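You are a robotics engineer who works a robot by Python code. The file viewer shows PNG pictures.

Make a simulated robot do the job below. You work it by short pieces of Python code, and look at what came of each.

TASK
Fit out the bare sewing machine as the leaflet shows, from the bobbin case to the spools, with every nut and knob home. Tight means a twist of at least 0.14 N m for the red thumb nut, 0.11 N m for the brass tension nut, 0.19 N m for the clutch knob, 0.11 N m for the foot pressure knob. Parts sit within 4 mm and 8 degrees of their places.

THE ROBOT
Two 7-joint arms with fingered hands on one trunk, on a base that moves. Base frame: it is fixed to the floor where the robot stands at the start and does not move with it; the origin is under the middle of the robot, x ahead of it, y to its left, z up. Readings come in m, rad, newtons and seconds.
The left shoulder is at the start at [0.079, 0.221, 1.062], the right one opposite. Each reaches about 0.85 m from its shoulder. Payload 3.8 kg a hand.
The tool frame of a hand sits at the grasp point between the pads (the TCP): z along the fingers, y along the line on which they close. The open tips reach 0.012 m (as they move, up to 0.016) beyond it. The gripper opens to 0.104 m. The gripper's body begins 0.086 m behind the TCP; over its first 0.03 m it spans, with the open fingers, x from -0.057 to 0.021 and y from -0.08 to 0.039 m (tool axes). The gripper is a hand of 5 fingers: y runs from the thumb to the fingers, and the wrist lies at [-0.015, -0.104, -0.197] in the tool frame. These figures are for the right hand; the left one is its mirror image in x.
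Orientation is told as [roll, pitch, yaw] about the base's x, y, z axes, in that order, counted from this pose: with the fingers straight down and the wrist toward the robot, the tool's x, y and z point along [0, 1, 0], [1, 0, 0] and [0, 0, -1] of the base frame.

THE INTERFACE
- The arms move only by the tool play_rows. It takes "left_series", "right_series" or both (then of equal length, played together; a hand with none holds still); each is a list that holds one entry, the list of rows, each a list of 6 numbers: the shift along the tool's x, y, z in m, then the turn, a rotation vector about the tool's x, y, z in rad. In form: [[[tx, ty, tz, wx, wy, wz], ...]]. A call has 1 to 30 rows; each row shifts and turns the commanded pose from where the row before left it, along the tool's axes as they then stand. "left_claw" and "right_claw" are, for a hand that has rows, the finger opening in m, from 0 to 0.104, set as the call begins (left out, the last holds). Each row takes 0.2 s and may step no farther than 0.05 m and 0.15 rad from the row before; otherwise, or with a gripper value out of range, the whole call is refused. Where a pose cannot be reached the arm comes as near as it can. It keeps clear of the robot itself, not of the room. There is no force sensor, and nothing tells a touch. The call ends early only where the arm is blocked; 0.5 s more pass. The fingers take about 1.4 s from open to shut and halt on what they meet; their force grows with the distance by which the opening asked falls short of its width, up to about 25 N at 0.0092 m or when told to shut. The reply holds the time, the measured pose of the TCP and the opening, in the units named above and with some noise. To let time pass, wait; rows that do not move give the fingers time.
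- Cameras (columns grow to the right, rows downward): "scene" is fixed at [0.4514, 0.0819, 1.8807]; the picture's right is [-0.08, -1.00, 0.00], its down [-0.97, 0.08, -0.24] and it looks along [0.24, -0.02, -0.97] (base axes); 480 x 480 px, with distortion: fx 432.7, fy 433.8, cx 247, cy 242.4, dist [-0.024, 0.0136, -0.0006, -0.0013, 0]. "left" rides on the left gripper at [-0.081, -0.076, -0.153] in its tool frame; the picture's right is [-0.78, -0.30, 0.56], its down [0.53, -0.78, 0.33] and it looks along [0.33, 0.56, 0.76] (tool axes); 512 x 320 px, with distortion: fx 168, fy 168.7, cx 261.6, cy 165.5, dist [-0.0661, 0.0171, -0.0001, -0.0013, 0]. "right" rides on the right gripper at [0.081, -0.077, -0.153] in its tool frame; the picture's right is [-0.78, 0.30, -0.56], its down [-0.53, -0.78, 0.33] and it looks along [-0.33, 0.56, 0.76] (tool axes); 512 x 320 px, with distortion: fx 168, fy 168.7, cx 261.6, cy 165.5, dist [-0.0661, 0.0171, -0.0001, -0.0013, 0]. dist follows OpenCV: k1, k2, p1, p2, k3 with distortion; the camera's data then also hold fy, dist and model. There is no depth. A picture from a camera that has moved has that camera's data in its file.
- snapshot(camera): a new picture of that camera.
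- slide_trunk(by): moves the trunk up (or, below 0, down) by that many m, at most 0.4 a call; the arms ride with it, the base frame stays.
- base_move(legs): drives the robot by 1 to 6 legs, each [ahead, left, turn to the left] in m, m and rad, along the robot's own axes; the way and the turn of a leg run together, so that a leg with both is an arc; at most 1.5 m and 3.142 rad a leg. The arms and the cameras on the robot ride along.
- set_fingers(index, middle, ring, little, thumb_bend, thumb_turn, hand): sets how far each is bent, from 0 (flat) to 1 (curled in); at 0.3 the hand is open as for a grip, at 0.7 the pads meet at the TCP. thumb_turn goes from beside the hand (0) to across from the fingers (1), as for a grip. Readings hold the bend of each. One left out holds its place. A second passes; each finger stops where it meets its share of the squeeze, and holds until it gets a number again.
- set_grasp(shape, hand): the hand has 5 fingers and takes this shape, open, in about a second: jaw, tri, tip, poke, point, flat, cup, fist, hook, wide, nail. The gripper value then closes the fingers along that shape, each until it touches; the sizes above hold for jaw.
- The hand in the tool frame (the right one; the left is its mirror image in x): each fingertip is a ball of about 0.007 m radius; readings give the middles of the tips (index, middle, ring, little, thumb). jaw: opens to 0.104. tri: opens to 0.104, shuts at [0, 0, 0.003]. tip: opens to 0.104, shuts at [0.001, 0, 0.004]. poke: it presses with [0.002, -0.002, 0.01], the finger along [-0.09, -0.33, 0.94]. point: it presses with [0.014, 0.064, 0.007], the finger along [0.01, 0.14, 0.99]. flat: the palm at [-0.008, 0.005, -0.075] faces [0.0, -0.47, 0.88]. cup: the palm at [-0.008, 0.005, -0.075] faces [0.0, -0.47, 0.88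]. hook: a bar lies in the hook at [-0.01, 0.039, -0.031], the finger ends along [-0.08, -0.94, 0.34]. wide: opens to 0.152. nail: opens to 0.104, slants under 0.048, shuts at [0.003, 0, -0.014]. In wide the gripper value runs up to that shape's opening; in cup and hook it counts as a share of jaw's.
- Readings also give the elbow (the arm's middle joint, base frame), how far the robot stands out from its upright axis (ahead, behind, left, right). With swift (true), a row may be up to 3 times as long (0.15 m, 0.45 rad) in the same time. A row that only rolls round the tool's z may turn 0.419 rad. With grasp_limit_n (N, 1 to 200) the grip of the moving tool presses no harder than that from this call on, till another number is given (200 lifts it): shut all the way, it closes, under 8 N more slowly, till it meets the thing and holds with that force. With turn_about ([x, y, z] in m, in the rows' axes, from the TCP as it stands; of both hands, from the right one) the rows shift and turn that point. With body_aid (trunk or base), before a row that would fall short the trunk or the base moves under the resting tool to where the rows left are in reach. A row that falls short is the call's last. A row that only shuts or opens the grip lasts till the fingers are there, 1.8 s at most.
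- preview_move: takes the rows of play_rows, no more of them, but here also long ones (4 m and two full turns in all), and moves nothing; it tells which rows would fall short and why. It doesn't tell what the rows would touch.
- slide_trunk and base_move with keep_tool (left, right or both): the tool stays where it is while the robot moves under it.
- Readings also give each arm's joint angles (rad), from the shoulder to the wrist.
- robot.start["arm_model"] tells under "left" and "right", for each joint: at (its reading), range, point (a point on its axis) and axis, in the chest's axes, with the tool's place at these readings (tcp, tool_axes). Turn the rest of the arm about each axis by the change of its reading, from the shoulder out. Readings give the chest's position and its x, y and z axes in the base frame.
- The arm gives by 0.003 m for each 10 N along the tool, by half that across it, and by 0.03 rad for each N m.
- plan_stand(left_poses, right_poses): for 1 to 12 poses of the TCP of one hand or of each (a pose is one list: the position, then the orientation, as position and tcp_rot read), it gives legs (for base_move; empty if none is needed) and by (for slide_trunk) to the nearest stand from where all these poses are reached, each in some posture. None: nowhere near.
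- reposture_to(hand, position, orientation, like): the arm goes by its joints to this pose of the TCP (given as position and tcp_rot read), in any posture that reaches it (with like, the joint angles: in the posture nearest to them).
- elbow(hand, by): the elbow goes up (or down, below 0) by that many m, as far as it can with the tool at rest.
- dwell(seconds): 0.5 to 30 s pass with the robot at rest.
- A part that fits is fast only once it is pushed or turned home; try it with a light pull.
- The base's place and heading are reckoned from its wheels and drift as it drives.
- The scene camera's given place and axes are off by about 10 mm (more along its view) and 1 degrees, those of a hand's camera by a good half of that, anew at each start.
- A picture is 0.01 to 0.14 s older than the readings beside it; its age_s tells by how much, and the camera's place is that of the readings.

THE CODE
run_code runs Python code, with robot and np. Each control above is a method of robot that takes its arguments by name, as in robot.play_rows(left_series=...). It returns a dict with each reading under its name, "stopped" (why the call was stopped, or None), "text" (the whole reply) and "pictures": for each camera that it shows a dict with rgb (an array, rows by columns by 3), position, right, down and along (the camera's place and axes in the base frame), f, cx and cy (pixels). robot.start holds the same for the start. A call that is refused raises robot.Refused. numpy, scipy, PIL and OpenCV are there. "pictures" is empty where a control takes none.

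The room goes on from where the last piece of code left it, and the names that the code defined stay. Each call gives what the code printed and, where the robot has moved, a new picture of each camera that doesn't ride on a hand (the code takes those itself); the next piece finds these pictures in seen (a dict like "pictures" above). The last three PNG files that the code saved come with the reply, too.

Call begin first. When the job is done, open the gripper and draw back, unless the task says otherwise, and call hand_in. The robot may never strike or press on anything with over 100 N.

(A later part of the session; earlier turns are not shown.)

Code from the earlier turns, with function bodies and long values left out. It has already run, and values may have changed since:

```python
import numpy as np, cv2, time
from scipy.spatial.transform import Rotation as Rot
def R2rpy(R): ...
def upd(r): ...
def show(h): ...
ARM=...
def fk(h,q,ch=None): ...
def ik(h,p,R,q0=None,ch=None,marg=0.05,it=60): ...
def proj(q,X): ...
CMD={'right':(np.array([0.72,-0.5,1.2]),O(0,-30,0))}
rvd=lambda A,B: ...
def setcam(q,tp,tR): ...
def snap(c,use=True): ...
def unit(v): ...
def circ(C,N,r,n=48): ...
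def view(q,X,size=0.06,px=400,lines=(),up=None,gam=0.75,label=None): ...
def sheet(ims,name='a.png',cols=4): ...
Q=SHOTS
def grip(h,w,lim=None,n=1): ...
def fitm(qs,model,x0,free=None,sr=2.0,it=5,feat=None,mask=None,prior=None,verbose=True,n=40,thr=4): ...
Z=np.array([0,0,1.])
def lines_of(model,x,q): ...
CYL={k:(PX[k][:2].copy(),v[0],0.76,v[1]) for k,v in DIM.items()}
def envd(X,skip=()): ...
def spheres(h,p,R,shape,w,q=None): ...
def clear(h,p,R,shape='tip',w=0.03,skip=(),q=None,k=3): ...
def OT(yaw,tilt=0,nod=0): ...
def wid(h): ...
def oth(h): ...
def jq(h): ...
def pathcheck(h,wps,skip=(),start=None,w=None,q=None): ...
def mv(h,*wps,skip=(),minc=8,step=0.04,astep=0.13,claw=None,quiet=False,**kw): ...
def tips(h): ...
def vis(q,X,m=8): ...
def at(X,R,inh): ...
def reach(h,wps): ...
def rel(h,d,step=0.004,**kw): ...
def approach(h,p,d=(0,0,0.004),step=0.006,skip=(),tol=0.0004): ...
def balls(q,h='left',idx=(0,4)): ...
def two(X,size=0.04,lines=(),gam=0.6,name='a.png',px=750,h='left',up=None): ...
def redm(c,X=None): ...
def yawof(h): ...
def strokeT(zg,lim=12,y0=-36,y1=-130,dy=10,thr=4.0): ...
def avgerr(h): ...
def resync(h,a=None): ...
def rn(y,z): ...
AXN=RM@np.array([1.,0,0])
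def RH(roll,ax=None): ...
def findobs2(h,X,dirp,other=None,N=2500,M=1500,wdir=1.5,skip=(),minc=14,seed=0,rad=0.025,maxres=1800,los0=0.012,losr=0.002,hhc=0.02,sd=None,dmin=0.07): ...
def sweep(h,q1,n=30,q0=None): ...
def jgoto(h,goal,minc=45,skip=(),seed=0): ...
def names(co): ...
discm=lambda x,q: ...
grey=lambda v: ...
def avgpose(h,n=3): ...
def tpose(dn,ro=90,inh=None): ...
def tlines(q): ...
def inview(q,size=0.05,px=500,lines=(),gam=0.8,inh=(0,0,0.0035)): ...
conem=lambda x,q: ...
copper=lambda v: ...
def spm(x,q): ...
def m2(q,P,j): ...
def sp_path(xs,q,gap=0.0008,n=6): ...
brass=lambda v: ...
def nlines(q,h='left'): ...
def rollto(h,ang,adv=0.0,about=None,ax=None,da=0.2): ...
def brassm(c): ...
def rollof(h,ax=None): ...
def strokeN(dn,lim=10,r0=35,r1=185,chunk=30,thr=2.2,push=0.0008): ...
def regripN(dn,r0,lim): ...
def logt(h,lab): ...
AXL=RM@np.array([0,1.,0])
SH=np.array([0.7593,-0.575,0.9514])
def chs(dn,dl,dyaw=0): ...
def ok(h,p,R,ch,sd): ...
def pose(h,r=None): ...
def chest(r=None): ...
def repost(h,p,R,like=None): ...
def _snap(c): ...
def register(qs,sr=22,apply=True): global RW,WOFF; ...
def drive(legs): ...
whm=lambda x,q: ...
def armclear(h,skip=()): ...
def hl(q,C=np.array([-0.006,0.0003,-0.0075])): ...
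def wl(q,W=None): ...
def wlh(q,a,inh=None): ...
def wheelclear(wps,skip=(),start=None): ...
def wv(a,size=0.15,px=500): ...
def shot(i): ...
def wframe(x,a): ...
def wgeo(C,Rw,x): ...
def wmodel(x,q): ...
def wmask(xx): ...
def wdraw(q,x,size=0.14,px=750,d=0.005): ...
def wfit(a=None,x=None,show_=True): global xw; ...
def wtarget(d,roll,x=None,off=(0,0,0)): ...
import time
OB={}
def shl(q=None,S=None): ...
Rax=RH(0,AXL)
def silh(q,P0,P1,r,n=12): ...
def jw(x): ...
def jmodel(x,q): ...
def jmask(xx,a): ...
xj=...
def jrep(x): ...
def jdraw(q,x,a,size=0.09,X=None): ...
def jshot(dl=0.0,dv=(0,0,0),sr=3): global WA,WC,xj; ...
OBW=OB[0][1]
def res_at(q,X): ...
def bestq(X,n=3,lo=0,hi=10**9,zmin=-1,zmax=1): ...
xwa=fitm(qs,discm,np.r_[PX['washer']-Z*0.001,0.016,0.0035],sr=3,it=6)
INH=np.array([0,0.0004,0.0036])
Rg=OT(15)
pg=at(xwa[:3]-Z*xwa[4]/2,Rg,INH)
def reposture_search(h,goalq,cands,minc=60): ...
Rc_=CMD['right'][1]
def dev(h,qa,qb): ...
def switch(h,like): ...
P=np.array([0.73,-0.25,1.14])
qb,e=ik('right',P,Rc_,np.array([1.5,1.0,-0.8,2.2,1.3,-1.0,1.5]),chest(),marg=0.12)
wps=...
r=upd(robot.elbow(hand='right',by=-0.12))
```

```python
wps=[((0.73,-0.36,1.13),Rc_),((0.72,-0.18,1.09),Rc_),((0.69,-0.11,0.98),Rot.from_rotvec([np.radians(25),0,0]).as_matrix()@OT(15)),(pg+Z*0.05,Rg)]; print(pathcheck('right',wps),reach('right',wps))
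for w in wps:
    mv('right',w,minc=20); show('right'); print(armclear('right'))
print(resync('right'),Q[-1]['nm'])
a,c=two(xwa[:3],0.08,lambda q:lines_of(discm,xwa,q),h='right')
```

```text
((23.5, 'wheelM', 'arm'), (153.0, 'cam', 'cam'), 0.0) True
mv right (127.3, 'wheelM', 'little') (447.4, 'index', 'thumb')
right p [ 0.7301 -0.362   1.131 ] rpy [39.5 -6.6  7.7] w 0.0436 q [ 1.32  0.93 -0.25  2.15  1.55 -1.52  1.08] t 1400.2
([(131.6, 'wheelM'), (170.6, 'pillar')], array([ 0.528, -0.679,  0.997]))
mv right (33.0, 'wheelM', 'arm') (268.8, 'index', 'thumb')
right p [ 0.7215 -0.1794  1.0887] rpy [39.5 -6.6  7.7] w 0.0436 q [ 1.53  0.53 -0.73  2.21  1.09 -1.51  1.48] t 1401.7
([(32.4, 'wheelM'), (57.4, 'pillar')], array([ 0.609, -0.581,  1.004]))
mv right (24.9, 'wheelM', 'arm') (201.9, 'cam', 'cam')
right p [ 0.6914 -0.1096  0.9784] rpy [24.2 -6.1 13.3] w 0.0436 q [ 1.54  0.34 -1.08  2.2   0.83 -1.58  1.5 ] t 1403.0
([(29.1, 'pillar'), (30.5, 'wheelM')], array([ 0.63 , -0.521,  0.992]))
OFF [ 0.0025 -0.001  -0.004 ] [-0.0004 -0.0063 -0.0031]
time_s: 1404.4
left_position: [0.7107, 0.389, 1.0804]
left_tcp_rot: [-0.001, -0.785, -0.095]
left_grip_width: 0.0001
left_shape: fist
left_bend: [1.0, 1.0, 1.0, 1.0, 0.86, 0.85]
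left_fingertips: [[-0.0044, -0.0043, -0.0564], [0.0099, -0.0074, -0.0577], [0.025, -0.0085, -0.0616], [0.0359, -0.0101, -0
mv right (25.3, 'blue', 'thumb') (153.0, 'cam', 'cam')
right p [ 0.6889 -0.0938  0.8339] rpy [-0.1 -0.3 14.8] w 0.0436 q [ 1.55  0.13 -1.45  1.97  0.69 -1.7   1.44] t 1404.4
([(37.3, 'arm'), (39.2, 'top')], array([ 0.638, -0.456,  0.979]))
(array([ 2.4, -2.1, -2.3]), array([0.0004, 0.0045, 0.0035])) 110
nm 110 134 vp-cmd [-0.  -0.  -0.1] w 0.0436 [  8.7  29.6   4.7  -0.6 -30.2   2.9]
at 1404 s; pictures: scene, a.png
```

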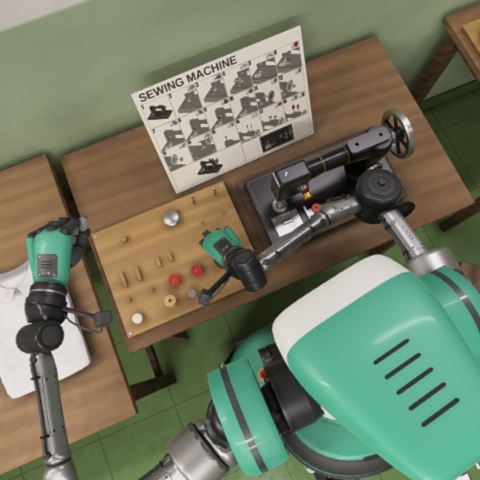

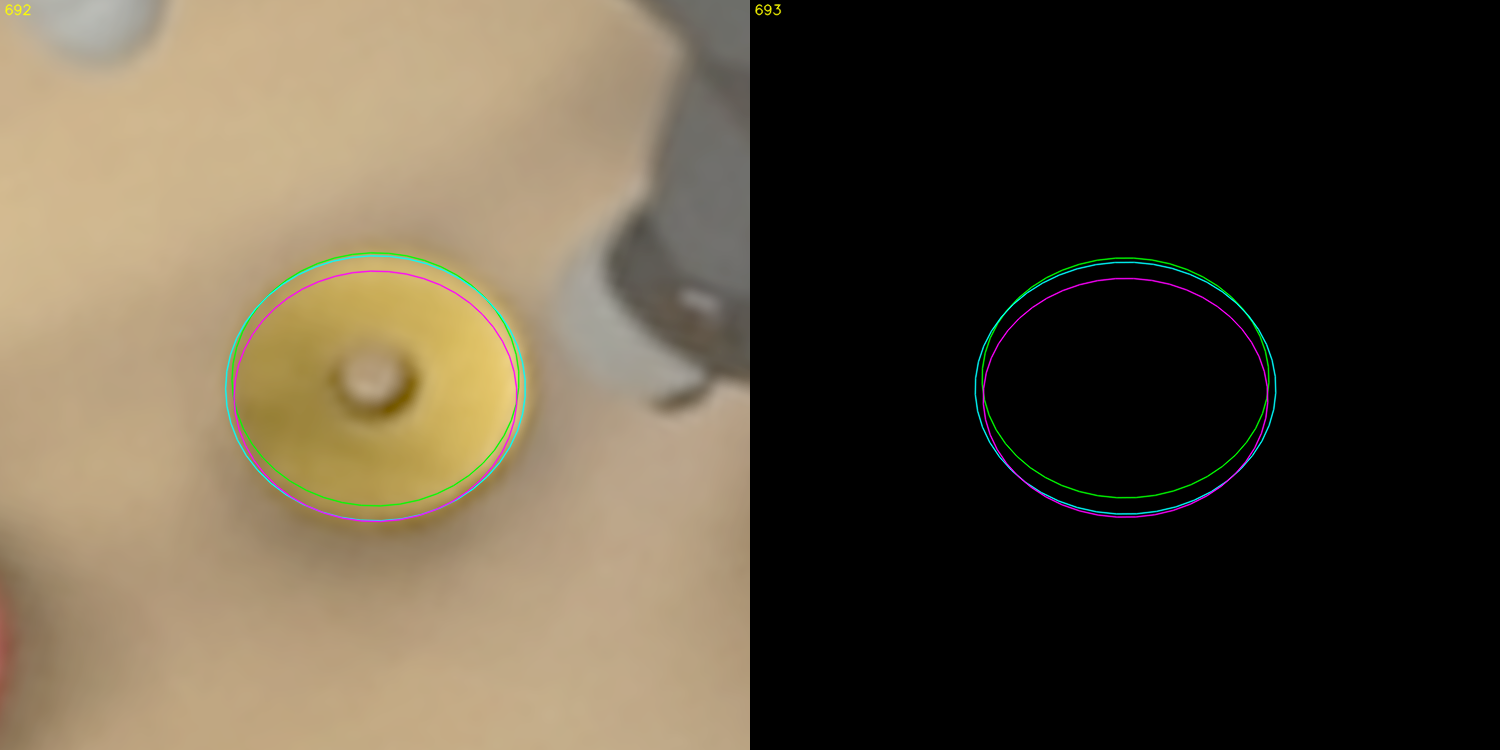

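```python
mv('right',(pg+Z*0.012,Rg),skip=('washer','board','table'),step=0.012); print(resync('right'),armclear('right'))
mv('right',(pg+Z*0.004,Rg),skip=('washer','board','table'),step=0.006)
a0=approach('right',pg); print(armclear('right'))
grip('right',0,7,n=2); a=snap('right'); print((tips('right')[[0,1,4]]*1e3).round(1).tolist(),wid('right'),(a['vp']-pg)*1e3)
sheet([view(q,xwa[:3],0.07,750,lines_of(discm,xwa,q)[:1]+balls(q,'right',(0,1,4))*(q is a)) for q in (a0,a)],'a.png',2)
```

```text
mv right (15.3, 'blue', 'thumb') (167.5, 'cam', 'cam')
(array([0.1, 0. , 0.3]), array([0.0021, 0.003 , 0.003 ])) ([(39.6, 'arm'), (44.2, 'top')], array([ 0.631, -0.456,  0.963]))
mv right (15.1, 'blue', 'thumb') (189.3, 'cam', 'cam')
settle err mm [-0.15 -0.1   0.  ] nm 116 it 0
([(40.0, 'arm'), (44.8, 'pillar')], array([ 0.631, -0.463,  0.963]))
[[9.0, 18.8, 3.7], [-9.1, 17.8, 3.9], [-0.2, -20.7, 3.2]] 0.0247 [ 0.2247  0.0843 -0.0649]
at 1409 s; pictures: scene, a.png
```

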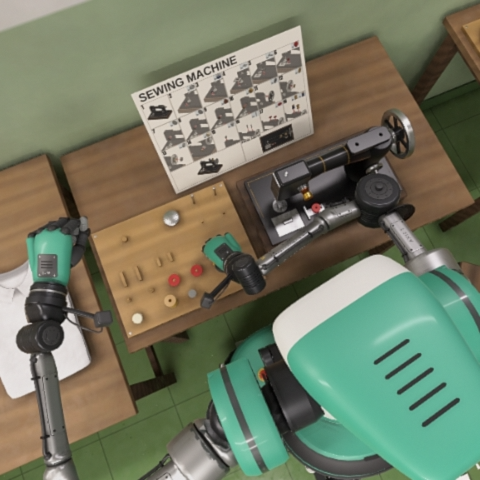

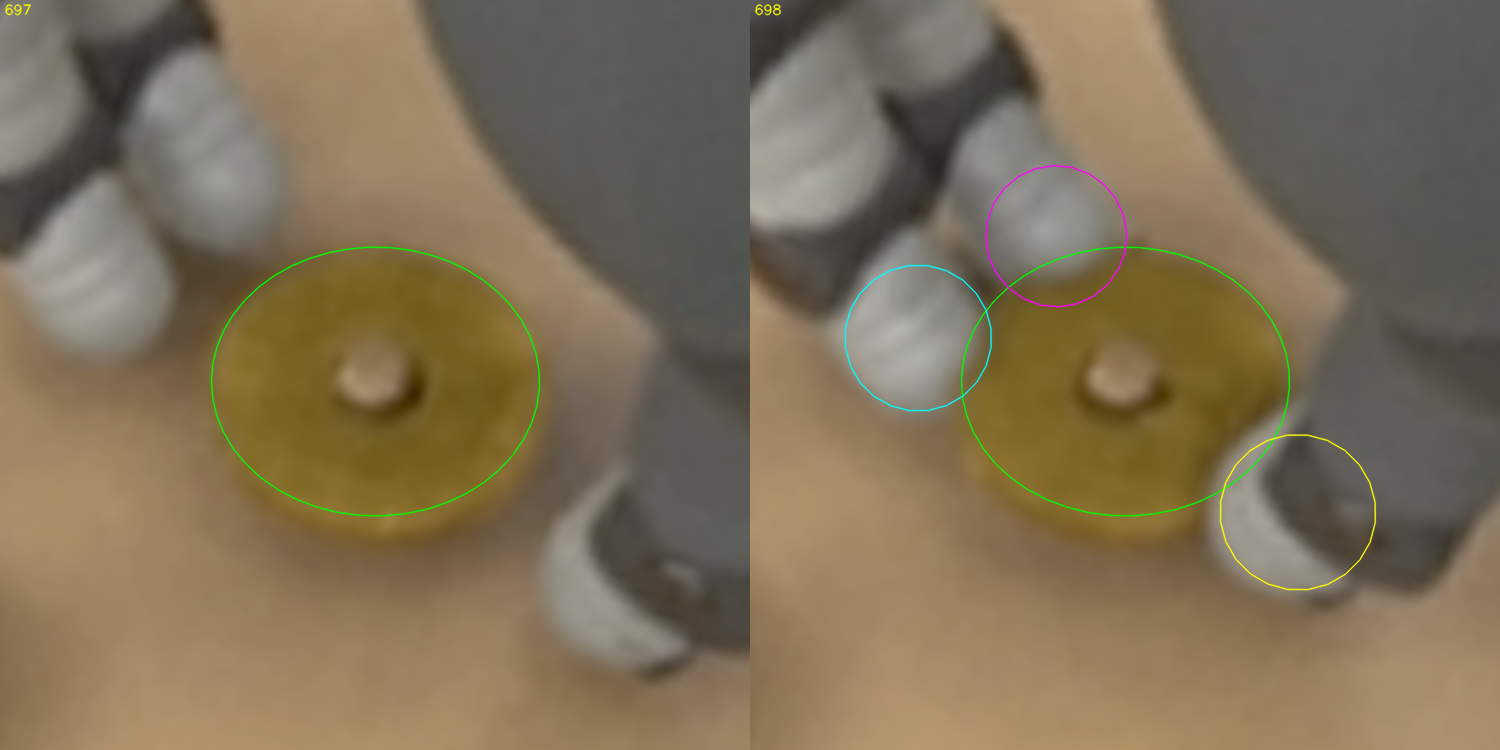

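```python
ims=[inview(a,0.06,500)]
for d in (0.003,0.005):
    rel('right',Z*d,step=0.002); a=snap('right'); print((tips('right')[[0,1,4]]*1e3).round(1).tolist(),wid('right'),(a['vp']-CMD['right'][0])*1e3); ims.append(inview(a,0.06,500))
sheet(ims,'a.png',3)
```

```text
[[9.0, 18.8, 3.7], [-9.1, 17.8, 3.9], [-0.4, -21.9, 3.1]] 0.0241 [-0.449   0.3696  0.996 ]
[[9.0, 18.8, 3.7], [-9.1, 17.8, 3.9], [-0.4, -21.9, 3.1]] 0.0239 [-0.8868  0.8926  1.1244]
at 1411 s; pictures: scene, a.png
```

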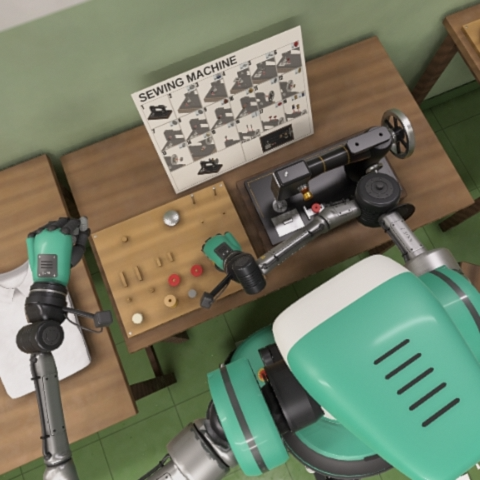

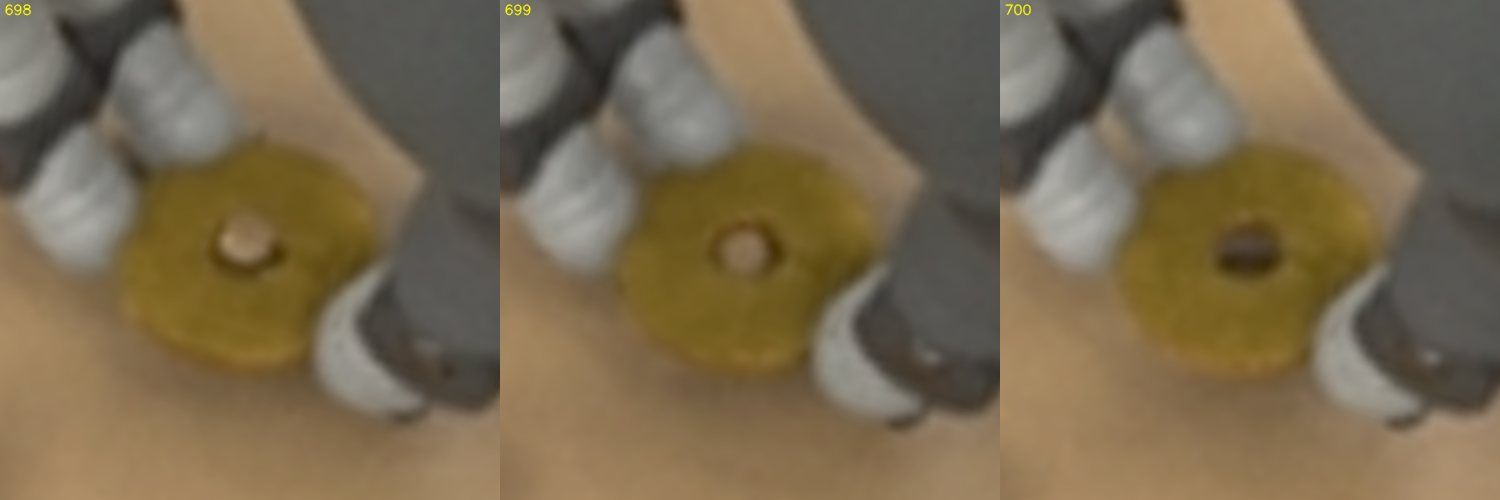

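```python
CYL['washerpeg']=(CYL.pop('washer')[0],0.009,0.76,0.788)
rel('right',Z*0.008,step=0.004); ims=[inview(snap('right'),0.06,500)]
upd(robot.dwell(seconds=5)); a=snap('right'); ims.append(inview(a,0.06,500)); print((tips('right')[[0,1,4]]*1e3).round(1).tolist(),wid('right'))
mv('right',(pg+Z*0.05,Rg),step=0.015,skip=('washerpeg',)); a=snap('right'); ims.append(inview(a,0.06,500)); print((tips('right')[[0,1,4]]*1e3).round(1).tolist(),wid('right'),armclear('right'))
sheet(ims,'a.png',3)
```

```text
[[9.0, 18.8, 3.7], [-9.1, 17.8, 3.9], [-0.4, -21.9, 3.1]] 0.0239
mv right (19.8, 'blue', 'thumb') (157.2, 'cam', 'cam')
[[9.0, 18.8, 3.7], [-9.1, 17.8, 3.9], [-0.4, -21.9, 3.1]] 0.0239 ([(37.4, 'arm'), (39.3, 'top')], array([ 0.635, -0.454,  0.981]))
at 1417 s; pictures: scene, a.png
```

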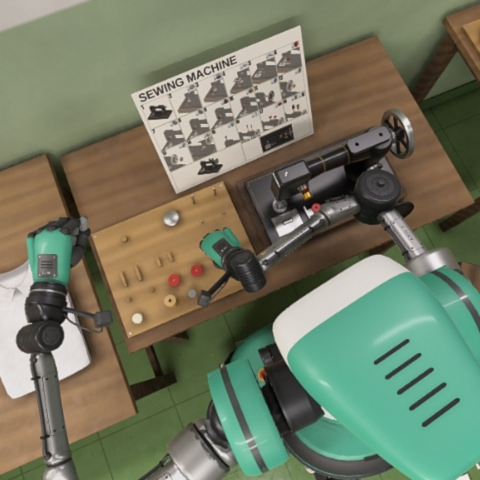

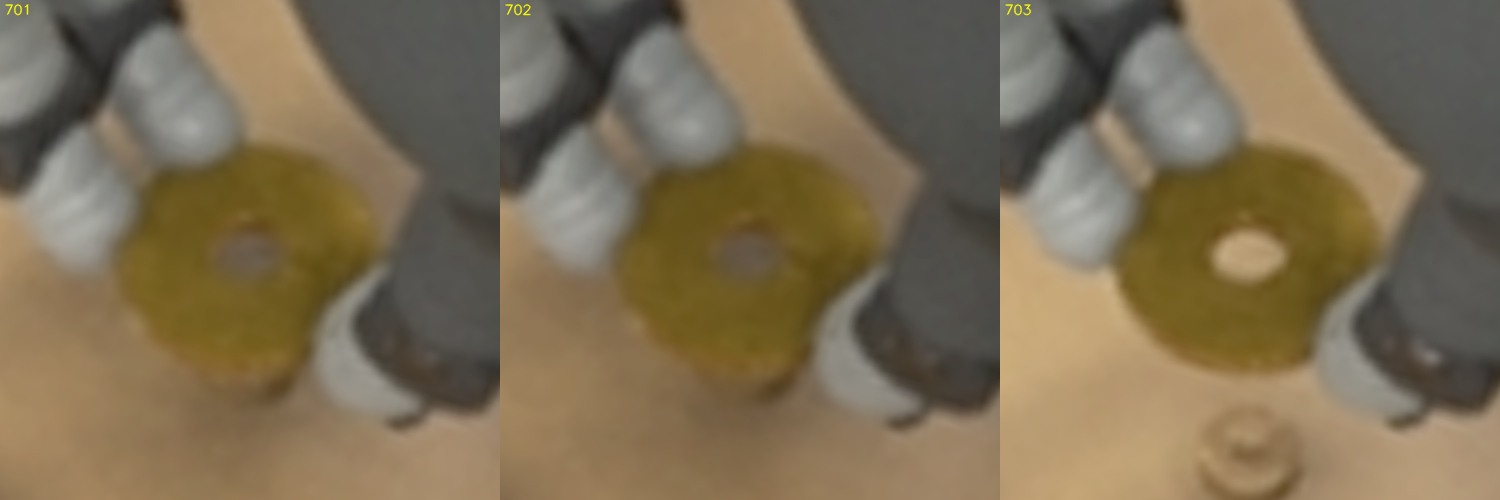

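```python
TIP=SH-AXL*0.037
Rs=RH(75,AXL); ps=at(TIP-AXL*0.03,Rs,INH)
R25=Rot.from_rotvec([np.radians(25),0,0]).as_matrix()@OT(15)
TOSHAFT=[((0.68,-0.10,0.98),R25),((0.70,-0.14,1.08),Rc_),((0.74,-0.33,1.12),RH(75,AXL)),((ps[0],ps[1]-0.01,1.12),Rs),(ps,Rs)]
print(pathcheck('right',TOSHAFT),reach('right',TOSHAFT)); ims=[]
for w in TOSHAFT:
    mv('right',w,minc=15,step=0.035); show('right'); print(armclear('right'),wid('right'))
print(resync('right'),Q[-1]['nm']); a=snap('right')
sheet([inview(a,0.06,500),inview(a,0.15,500,shl())],'a.png',2)
oth_=[(at(TIP-AXL*d,Rs,INH),Rs,'tri',0.03,jq('right')) for d in (-0.012,0.03)]
sds=[OBW[2],np.array([1.8,-0.1,-1.5,0.8,-0.4,-0.2,0.4])]
OB[3]=findobs2('left',TIP,[-0.97,0.0,0.25],other=oth_,skip=('shaft','shaft2','collar'),rad=0.025,N=5000,sd=sds,minc=25,wdir=3)
```

```text
((25.4, 'wheelM', 'arm'), (151.5, 'cam', 'cam'), 0.0) True
mv right (27.7, 'pillar', 'arm') (151.5, 'cam', 'cam')
right p [ 0.6807 -0.0985  0.9808] rpy [24.3 -6.1 13.6] w 0.0241 q [ 1.55  0.29 -1.09  2.2   0.83 -1.6   1.52] t 1418.9
([(27.4, 'pillar'), (36.9, 'wheelM')], array([ 0.634, -0.51 ,  0.993])) 0.0241
mv right (25.5, 'wheelM', 'arm') (203.5, 'cam', 'cam')
right p [ 0.7016 -0.1406  1.0818] rpy [39.6 -6.2  7.7] w 0.0241 q [ 1.55  0.4  -0.79  2.21  1.   -1.56  1.57] t 1420.2
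([(26.3, 'wheelM'), (35.6, 'pillar')], array([ 0.625, -0.543,  1.002])) 0.0241
mv right (26.0, 'wheelM', 'arm') (250.5, 'index', 'thumb')
right p [ 0.7422 -0.329   1.1214] rpy [ 90.1 -14.6  -0.4] w 0.0241 q [ 0.51  0.7   0.09  2.33  1.56 -0.73  1.04] t 1422.2
([(82.3, 'wheelM'), (88.3, 'pillar')], array([ 0.44 , -0.639,  0.848])) 0.0241
OFF [ 0.0052  0.     -0.0007] [0.0003 0.0078 0.003 ]
time_s: 1424.6
left_position: [0.711, 0.3888, 1.0803]
left_tcp_rot: [-0.001, -0.784, -0.096]
left_grip_width: 0.0001
left_shape: fist
left_bend: [1.0, 1.0, 1.0, 1.0, 0.86, 0.85]
left_fingertips: [[-0.0044, -0.0043, -0.0564], [0.0099, -0.0074, -0.0577], [0.025, -0.0085, -0.0616], [0.0359, -0.0101, -0
mv right (46.6, 'wheelM', 'palm') (440.6, 'mid', 'thumb')
right p [ 0.7635 -0.6556  1.1193] rpy [ 90.  -14.6  -0.4] w 0.024 q [ 0.64  0.86  0.56  1.42  2.18 -1.46  0.44] t 1424.6
([(121.0, 'table'), (173.4, 'plinth')], array([ 0.445, -0.681,  0.903])) 0.024
mv right (26.9, 'shaft2', 'thumb') (747.5, 'index', 'thumb')
right p [ 0.761  -0.6437  0.9506] rpy [ 90.  -14.6  -0.4] w 0.024 q [ 0.42  0.63  0.62  1.36  2.13 -1.54  0.1 ] t 1426.1
([(76.6, 'table'), (141.8, 'plinth')], array([ 0.413, -0.635,  0.841])) 0.024
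(array([ 1.9,  2.5, -0.9]), array([-0.0009, -0.0077, -0.0038])) 24
at 1426 s; pictures: scene, a.png
```

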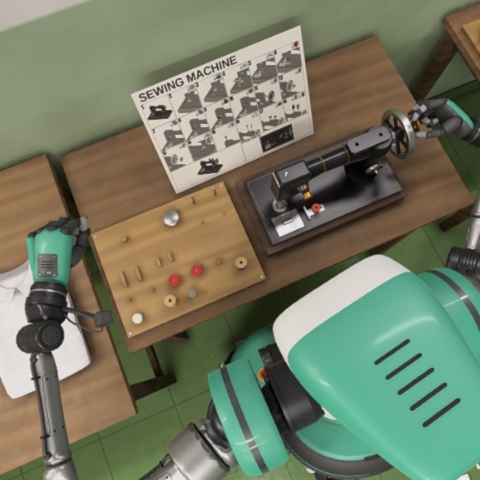

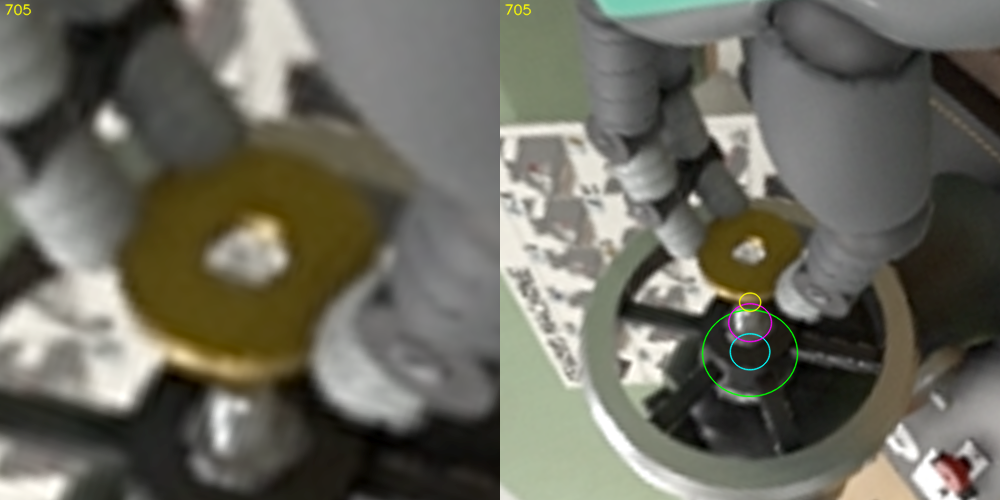

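```python
def findobs3(h,X,dirp,others,N=3000,M=2500,wdir=3,skip=(),minc=20,seed=0,rad=0.025,maxres=1800,los0=0.012,losr=0.002,hhc=0.025,dmin=0.07,q0=None,top=4):
    "search in joint space"
    rg=np.random.default_rng(seed); X=np.array(X,float); dirp=unit(dirp); o=oth(h); ch=chest(); dummy=dict(cam=h); rng=ARM[h]['rng']; lo,hi=rng[:,0]+0.2,rng[:,1]-0.2; lo[3]=0.45
    OS=[spheres(o,*t) for t in others]; Y=np.vstack([t[0] for t in OS]); b=np.concatenate([t[1] for t in OS])
    def f(q,thr):
        p,R=fk(h,q,ch)[:2]; c=setcam(dummy,p,R); v=c['position']-X; D=np.linalg.norm(v); cosa=-(v@c['along'])/D
        pen=0
        if cosa<0.3: return -20+cosa
        s=np.log(min(maxres,168/D/cosa**1.2))-wdir*2*np.arccos(np.clip(v@dirp/D,-1,1))**2-max(0,dmin-D)*100
        if s<=thr: return s
        nv=sum(not vis(c,P,4) for P in np.vstack([circ(X,v,rad,8)[:8],X])); s-=0.5*nv
        if s<=thr: return s
        S,a,_=spheres(h,p,R,'fist',0.03,q); s-=100*max(0,minc/1e3-min((d-a).min() for d in envd(S).values()))
        if s<=thr: return s
        L=X+v*np.r_[np.linspace(los0,0.06,8)/D,np.linspace(0.07/D,1,10)][:,None]
        s-=100*max(0,losr-(np.linalg.norm(L[:,None]-Y[None],axis=2)-b).min())+200*max(0,0.002-min(d.min() for d in envd(L,skip).values()))
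        s-=100*max(0,hhc-(np.linalg.norm(S[:,None]-Y[None],axis=2)-a[:,None]-b).min())
        return s
    q0=jq(h) if q0 is None else q0; pool=[]
    for k in range(N):
        q=np.clip(q0+rg.normal(0,1,7)*[0.4,0.2,0.4,0.4,1.0,0.8,1.2],lo,hi); thr=-1e9 if len(pool)<top else pool[-1][0]; s=f(q,thr)
        if s>thr: pool=sorted(pool+[(s,q)],key=lambda t:-t[0])[:top]
    out=[]
    for s,q in pool:
        for k in range(M//top):
            q2=np.clip(q+rg.normal(0,1,7)*rg.choice([0.01,0.03,0.1])*[1,1,1,1,2,2,2],lo,hi); s2=f(q2,s)
            if s2>s: s,q=s2,q2
        p,R,pts,_=fk(h,q,ch); c=setcam(dummy,p,R); v=c['position']-X
        print('obs s %.2f'%s,p.round(3),np.degrees(R2rpy(R)).round(0),'D %.3f'%np.linalg.norm(v),'dir',unit(v).round(2),'uv',proj(c,X).round(0),'q',q.round(1),'elb',pts[3].round(2),clear(h,p,R,'fist',0.03,q=q,k=1)); out.append((p,R,q))
    return out
t=time.time()
OB[3]=findobs3('left',TIP,[-0.97,0.0,0.1],oth_,skip=('shaft','shaft2','collar'),q0=OBW[2],N=4000,M=4000); print(time.time()-t)
OB[4]=findobs3('left',TIP,[0,0.05,1],oth_,skip=('shaft','shaft2','collar'),q0=OBW[2],N=4000,M=4000)
```

```text
obs s 4.45 [ 0.595 -0.548  1.19 ] [  70.  -51. -100.] D 0.389 dir [-0.85  0.32  0.42] uv [433. 292.] q [ 2.6 -0.2 -1.5  1.9  0.3 -1.3  1.4] elb [ 0.55 -0.09  1.26] [(233.6, 'wheelM', 'thumb')]
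obs s 4.92 [ 0.666 -0.547  1.078] [  85.  -78. -119.] D 0.280 dir [-0.93  0.34  0.13] uv [357. 291.] q [ 1.3 -0.2 -1.5  1.8 -1.  -1.1  1.4] elb [ 0.6  -0.09  0.93] [(59.8, 'blue', 'arm')]
obs s 4.52 [ 0.542 -0.529  1.222] [  79.  -47. -104.] D 0.440 dir [-0.86  0.31  0.41] uv [471. 285.] q [ 2.8 -0.2 -1.4  2.   0.4 -1.4  1.3] elb [ 0.52 -0.09  1.29] [(291.2, 'wheelM', 'thumb')]
obs s 4.92 [ 0.659 -0.528  1.086] [  99.  -77. -127.] D 0.285 dir [-0.93  0.35  0.13] uv [385. 290.] q [ 1.4 -0.2 -1.6  1.8 -1.1 -1.3  1.3] elb [ 0.61 -0.09  0.93] [(64.9, 'blue', 'arm')]
32.155656814575195
obs s 5.46 [ 0.846 -0.463  1.128] [-11. -24.  -1.] D 0.320 dir [-0.17  0.31  0.94] uv [455. 284.] q [ 2.3 -0.2 -1.5  1.2 -2.1  1.4 -1.7] elb [ 0.6  -0.09  1.19] [(157.7, 'top', 'thumb')]
obs s 5.45 [ 0.833 -0.449  1.153] [-11. -24.   3.] D 0.347 dir [-0.18  0.3   0.94] uv [456. 286.] q [ 2.4 -0.2 -1.5  1.2  1.  -1.5  1.5] elb [ 0.59 -0.09  1.21] [(178.6, 'top', 'thumb')]
obs s 5.10 [ 0.566 -0.547  1.139] [-41.  66.  -2.] D 0.351 dir [-0.19  0.29  0.94] uv [255.  27.] q [ 2.5 -0.2 -1.6  1.2 -0.4  1.2 -1.3] elb [ 0.57 -0.09  1.23] [(169.8, 'wheelM', 'fing')]
obs s 5.01 [ 0.567 -0.559  1.145] [-46.  68.  -1.] D 0.351 dir [-0.18  0.31  0.93] uv [256.  26.] q [ 2.3 -0.2 -1.4  1.2 -0.8  1.2 -1. ] elb [ 0.6  -0.09  1.2 ] [(170.8, 'wheelM', 'fing')]
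at 1426 s; pictures: none, as the robot has not moved
```

```python
a=snap('right'); WGEO=xj[5:12].copy()
def wm2(x,q): return wgeo(x[:3],Rax@Rot.from_rotvec([x[3],x[4],0]).as_matrix(),np.r_[x[:5],WGEO])
def wmask2(xx,a,shape='tri',w=0.03,held=0.018):
    def m(q,P,j):
        C=xx[:3]; z=AXL; cam=q['position']; S,r,N=spheres('right',a['vp'],a['vR'],shape,w)
        S=np.vstack([S,a['vp']+a['vR']@INH]); r=np.r_[r,held]
        v=cam-P; L=P[:,None]+v[:,None]*np.linspace(0,0.8,50)[None,:,None]
        ok=(np.linalg.norm(L[:,:,None]-S[None,None],axis=3)-r).min((1,2))>0.003; dv=v@z
        def rad(d): t=((C+z*d-P)@z)/dv; X=P+v*t[:,None]-C; return np.linalg.norm(X-np.outer(X@z,z),axis=1)
        if j==5: ok&=rad(0)<0.044
        if j in(1,2,3,4): ok&=False
        return ok
    return m
WC0=SH-AXL*(0.001+0.0216)-Z*0.001
xm=np.r_[WC0,0,0]
for k in range(2): xm=fitm([a],wm2,xm,sr=3 if k==0 else 1.5,it=5,mask=wmask2(xm,a),prior=[.004]*3+[0.02]*2)
print((xm[:3]-WC0)*1e3,np.degrees(xm[3:]))
def washm(x,q):
    a=q.get('hand',q); C=a['vp']+a['vR']@x[:3]; z=a['vR']@unit([x[3],x[4],1])
    return [(circ(C-z*x[6]/2,z,x[5]-0.0004,60),'hull',0),(circ(C+z*x[6]/2,z,x[5]-0.0004,60),'hull',0),(circ(C-z*x[6]/2,z,x[7],24),'all',0),(circ(C+z*x[6]/2,z,x[7],24),'all',0)]
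def washmask(xx):
    def m(q,P,j):
        a=q.get('hand',q); T=a['vp']+np.array([[9,18.8,3.7],[-9.1,17.8,3.9],[-0.4,-21.9,3.1]])/1e3@a['vR'].T
        ok=np.linalg.norm(P[:,None]-T[None],axis=2).min(1)>0.0115
        C=a['vp']+a['vR']@xx[:3]; v=q['position']-C; z=a['vR'][:,2]; s=(P-C)@unit(v-z*(v@z))
        if j==2: ok&=s>-0.001
        if j==3: ok&=s<-0.001
        return ok
    return m
xwi=np.r_[INH,0,0,0.0161,0.0035,0.0045]
xwi=fitm([shot(703),a],washm,xwi,free=[0,1,2,3,4,6,7],sr=2,it=6,mask=washmask(xwi),prior=[.002,.002,.0005,.03,.03,1,.0005,.0005]); print(xwi*1e3)
sheet([inview(shot(703),0.05,600,lines_of(washm,xwi,shot(703))),inview(a,0.05,600,lines_of(washm,xwi,a)),view(a,WC0,0.15,600,lines_of(wm2,xm,a)),view(a,TIP+AXL*0.007,0.04,600,shl(S=xm[:3]-WC0+SH)[2:])],'a.png',2)
```

```text
fit [ 0.7584 -0.5992  0.9522 -0.0052  0.0115] n 158 med px 0.09
fit [ 0.7584 -0.5992  0.9522 -0.0059  0.0106] n 159 med px 0.08
[-0.6682 -1.6076  1.8392] [-0.3353  0.6081]
fit [ 0.0022 -0.002   0.0005 -0.0345  0.0267  0.0161  0.0011  0.0038] n 118 med px 0.17
[  2.1536  -2.0273   0.4672 -34.542   26.7182  16.1      1.1225   3.8159]
at 1426 s; pictures: a.png
```

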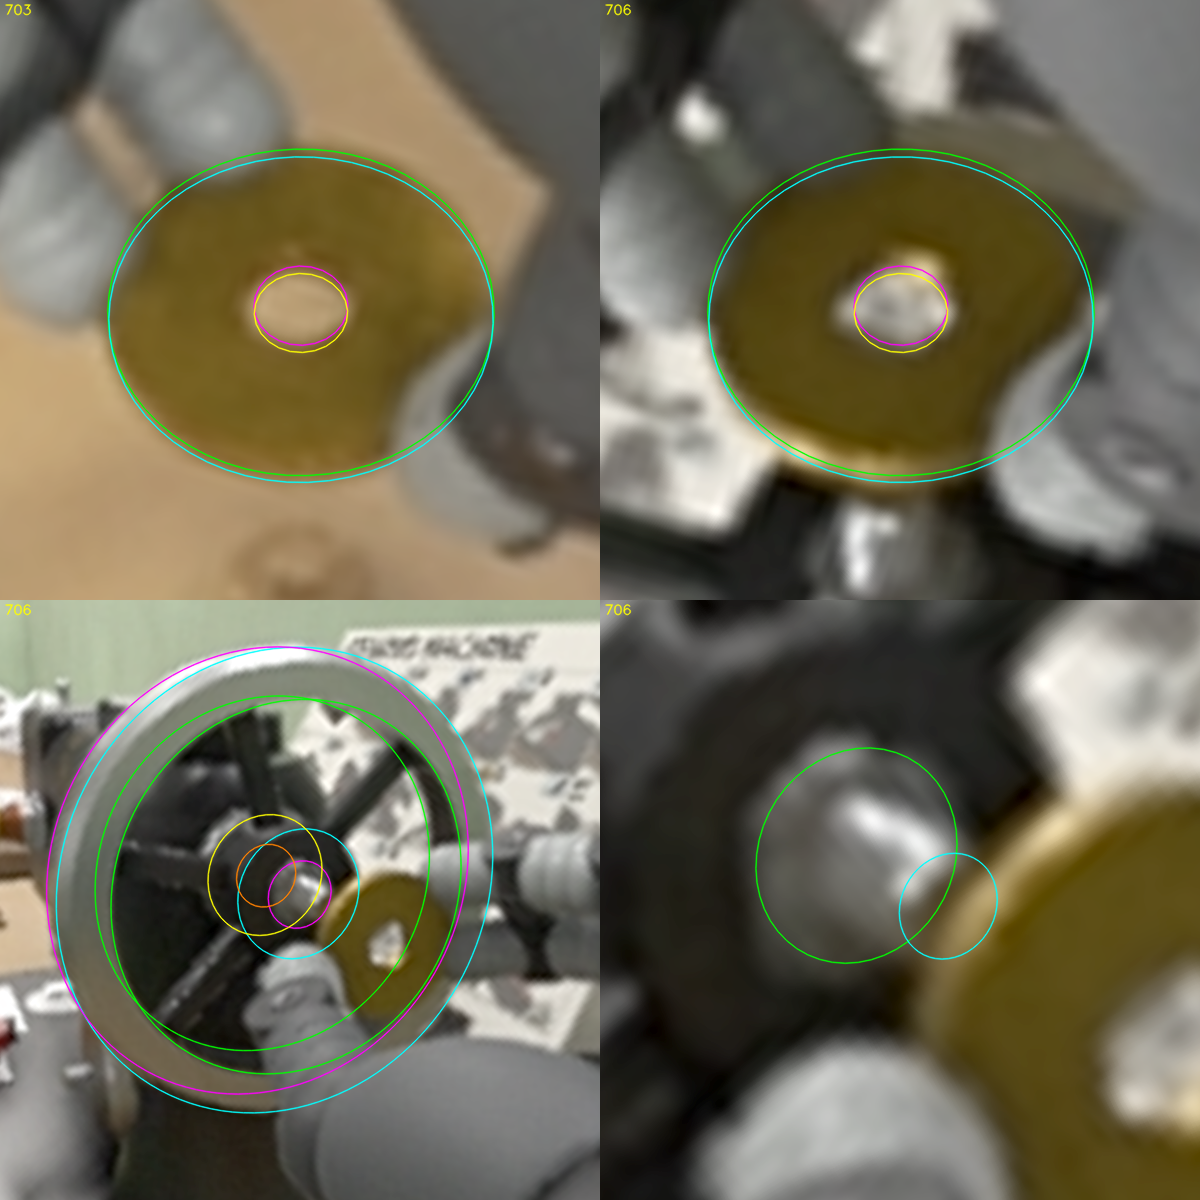

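```python
xwi=np.r_[0,0,0.0038,0,0,0.0161,0.0035,0.0045]
for q in (shot(698),shot(703),a): print(fitm([q],washm,xwi,free=[0,1],sr=2,it=6,mask=washmask(xwi),verbose=False)[:2]*1e3)
xwi=fitm([shot(703),a],washm,xwi,free=[0,1],sr=2,it=6,mask=washmask(xwi))
def shaftfit(a,held=0.018,w=0.03):
    global xm
    for k in range(2): xm=fitm([a],wm2,xm,sr=2.5 if k==0 else 1.3,it=4,mask=wmask2(xm,a,held=held,w=w),prior=[.003]*3+[0.004]*2,verbose=False); 
    return xm[:3]-WC0
def rels(a,inh,off):
    d=a['vp']+a['vR']@inh-(TIP+off); return np.array([d@AXN,d@AXL,d[2]])
off=shaftfit(a); print(off*1e3,rels(a,xwi[:3],off)*1e3)
mv('right',(at(TIP+off-AXL*0.010,Rs,xwi[:3]),Rs),step=0.006,skip=('shaft2','wheelM')); resync('right')
a=snap('right'); off=shaftfit(a); d=rels(a,xwi[:3],off); print(off*1e3,d*1e3,rvd(Rs,a['vR']))
ims=[inview(a,0.05,600,lines_of(washm,xwi,a)+shl(S=SH+off)[2:])]
rel('right',-d[0]*AXN-d[2]*Z+AXL*(-0.0045-d[1]),step=0.002)
a=snap('right'); off=shaftfit(a); d=rels(a,xwi[:3],off); print(off*1e3,d*1e3)
ims+=[inview(a,0.05,600,lines_of(washm,xwi,a)+shl(S=SH+off)[2:]),inview(a,0.025,600),inview(a,0.15,600,lines_of(wm2,xm,a))]
sheet(ims,'a.png',2)
```

```text
[-0.8169  0.6712]
[ 0.3883 -0.2018]
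[ 0.632  -0.4743]
fit [ 0.0005 -0.0002  0.0038  0.      0.      0.0161  0.0035  0.0045] n 107 med px 0.18
[-0.6636 -1.623   1.8503] [  1.8289 -25.553   -2.5453]
mv right (21.1, 'shaft', 'thumb') (735.5, 'index', 'thumb')
[-0.6026 -1.2622  1.6033] [ -0.6849 -10.8561   0.578 ] [ 0.0044  0.0007 -0.0036]
[-0.3757 -1.4216  1.8577] [ 0.853  -4.1012  0.2955]
at 1428 s; pictures: scene, a.png
```

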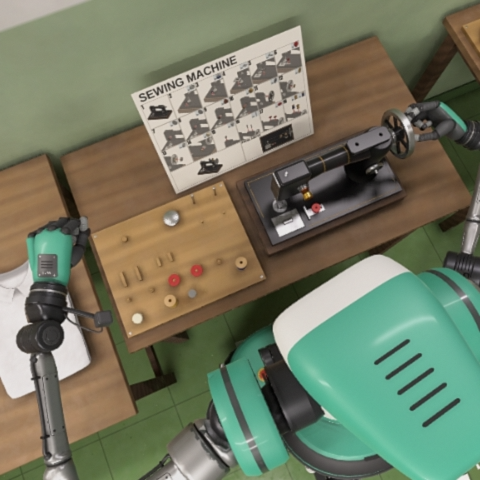

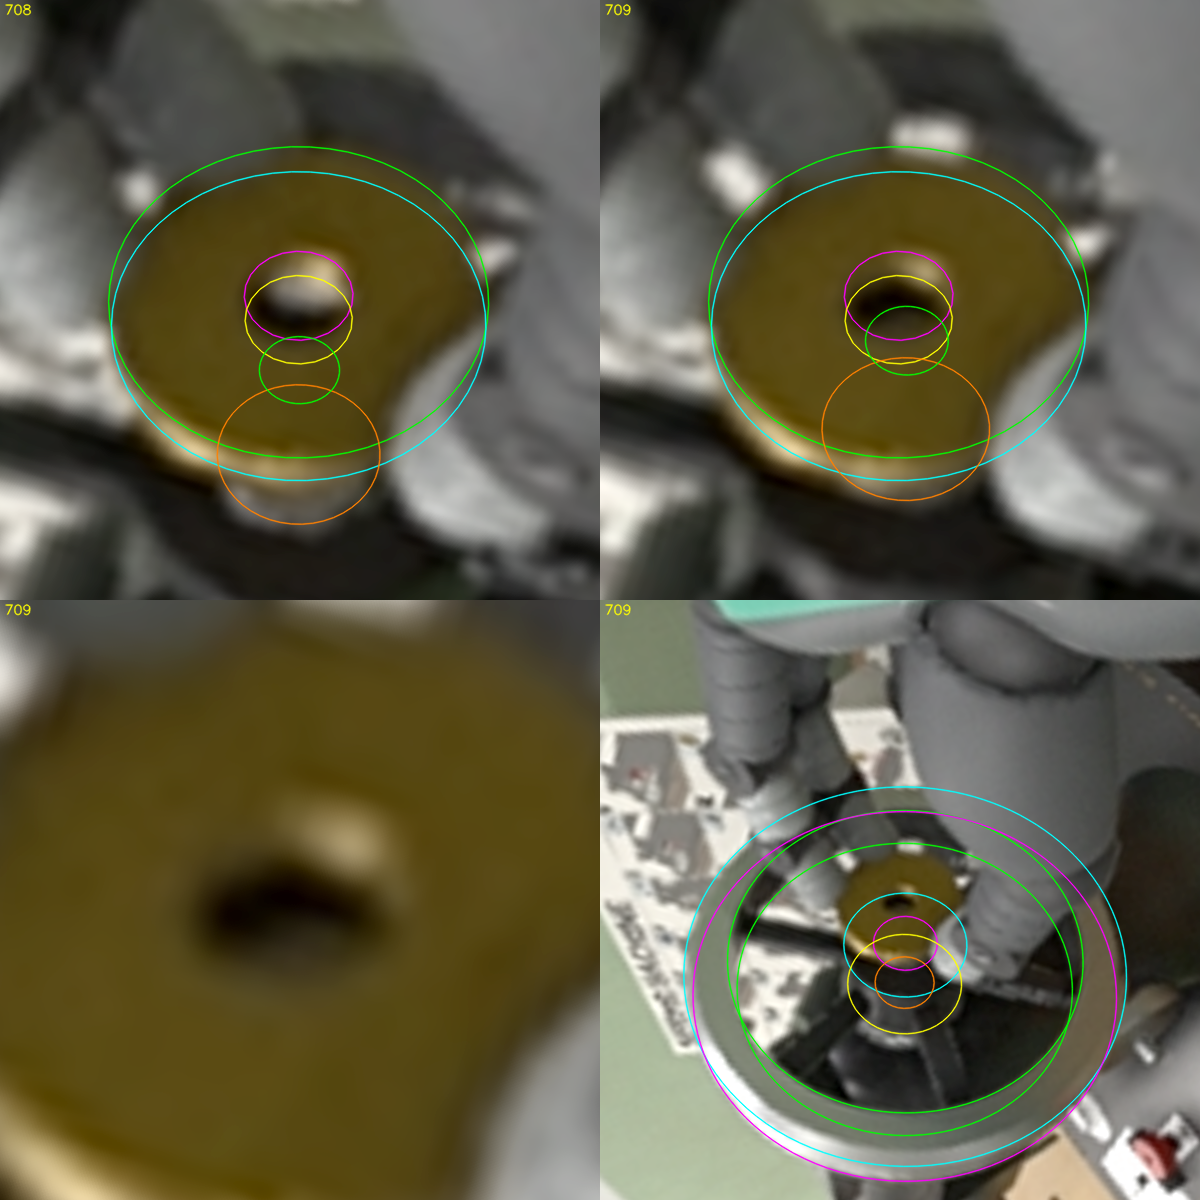

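```python
rel('right',-0.0004*AXN+AXL*0.001,step=0.002); ims=[]
for k in range(6):
    a=snap('right'); off=shaftfit(a); xx=fitm([a],washm,xwi,free=[0,1],sr=2,it=4,mask=washmask(xwi),verbose=False); d=rels(a,xwi[:3],off)
    print((d*1e3).round(1),(xx[:2]*1e3).round(2),(tips('right')[[0,1,4]]*1e3).round(1).tolist(),((a['vp']-CMD['right'][0])*1e3).round(1)); ims.append(inview(a,0.045,500,lines_of(washm,xwi,a)[:1]))
    if np.linalg.norm(xx[:2]-xwi[:2])>0.0008 or k==5: break
    rel('right',AXL*0.0015,step=0.002)
sheet(ims,'a.png',3)
```

```text
[-0.  -4.  -0.1] [ 0.85 -0.52] [[9.5, 17.9, 4.6], [-9.1, 17.8, 3.9], [-0.4, -21.9, 3.1]] [ 0.4 -0.7  0.1]
[ 0.2 -1.4  0.4] [ 1.82 -0.45] [[9.5, 17.9, 4.6], [-9.3, 16.5, 4.4], [1.4, -20.8, 3.3]] [0.5 0.4 0.4]
at 1429 s; pictures: scene, a.png
```

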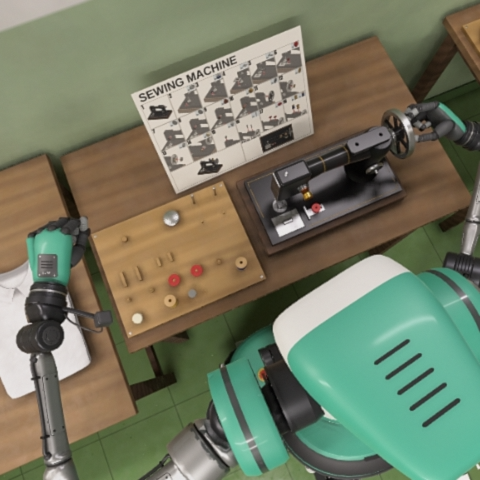

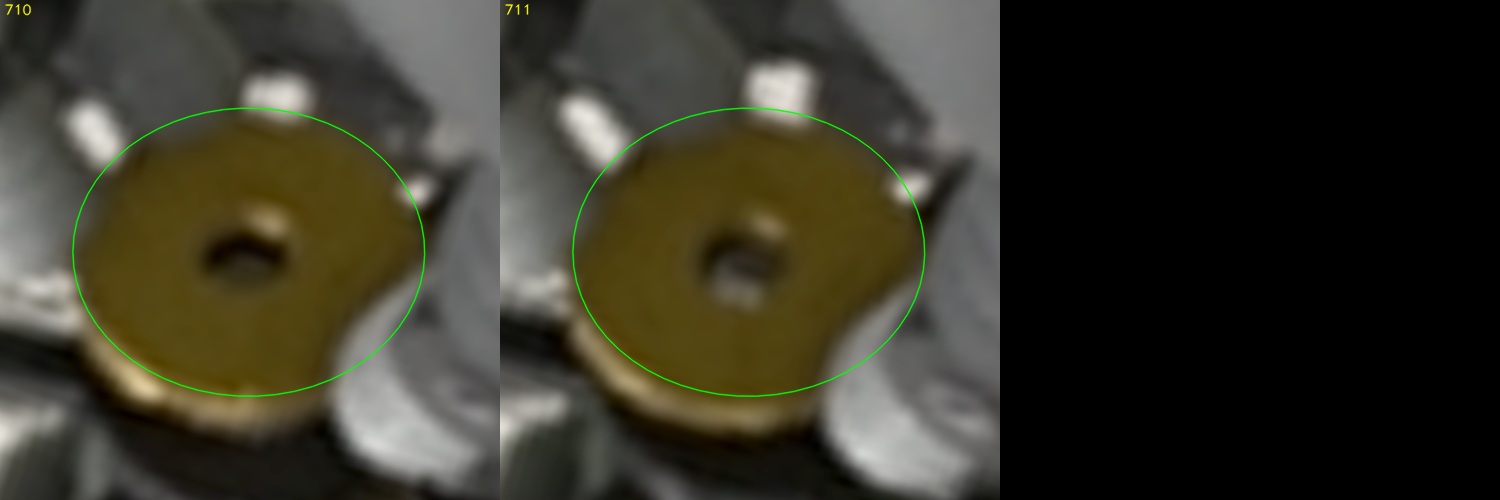

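```python
ims=[]; rel('right',CMD['right'][1][:,0]*0.0005+AXL*0.0015,step=0.002)
for k in range(6):
    a=snap('right'); off=shaftfit(a); xx=fitm([a],washm,xwi,free=[0,1],sr=2,it=4,mask=washmask(xwi),verbose=False); d=rels(a,xwi[:3],off)
    print((d*1e3).round(1),(xx[:2]*1e3).round(2),(tips('right')[[0,1,4]]*1e3).round(1).tolist(),((a['vp']-CMD['right'][0])*1e3).round(1)); ims.append(inview(a,0.045,500,lines_of(washm,xwi,a)[:1]))
    if np.linalg.norm(xx[:2]-xwi[:2])>0.0018 or k==5 or d[1]>0.0065: break
    rel('right',AXL*0.0015,step=0.002)
sheet(ims,'a.png',3)
```

```text
[-0.2 -0.5  1. ] [ 1.24 -0.51] [[9.5, 17.9, 4.6], [-9.3, 16.5, 4.4], [0.2, -21.2, 3.3]] [0.2 0.  0.6]
[-0.2  0.6  0.9] [ 1.3  -0.38] [[9.5, 17.9, 4.6], [-9.3, 16.5, 4.4], [0.2, -21.2, 3.3]] [-0.3 -0.7  0.8]
[-0.3  1.4  0.5] [ 1.4 -0.1] [[9.5, 17.9, 4.6], [-8.8, 17.0, 2.6], [0.2, -21.2, 3.3]] [-0.3 -1.4  0.5]
[-0.4  4.   0.9] [ 1.52 -0.5 ] [[9.5, 17.9, 4.6], [-8.5, 16.5, 3.2], [-1.0, -19.9, 3.3]] [-0.4 -0.6  0.8]
[-0.2  4.7  0.5] [ 1.5 -1.3] [[9.3, 18.8, 3.2], [-7.6, 16.2, 3.4], [-0.2, -20.5, 2.4]] [-0.1 -0.9  0.2]
[-0.2  5.1  0.4] [ 1.62 -0.89] [[9.3, 18.8, 3.2], [-8.8, 14.6, 2.1], [-0.2, -20.5, 2.4]] [ 0.2 -1.7  0.1]
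at 1433 s; pictures: scene, a.png
```

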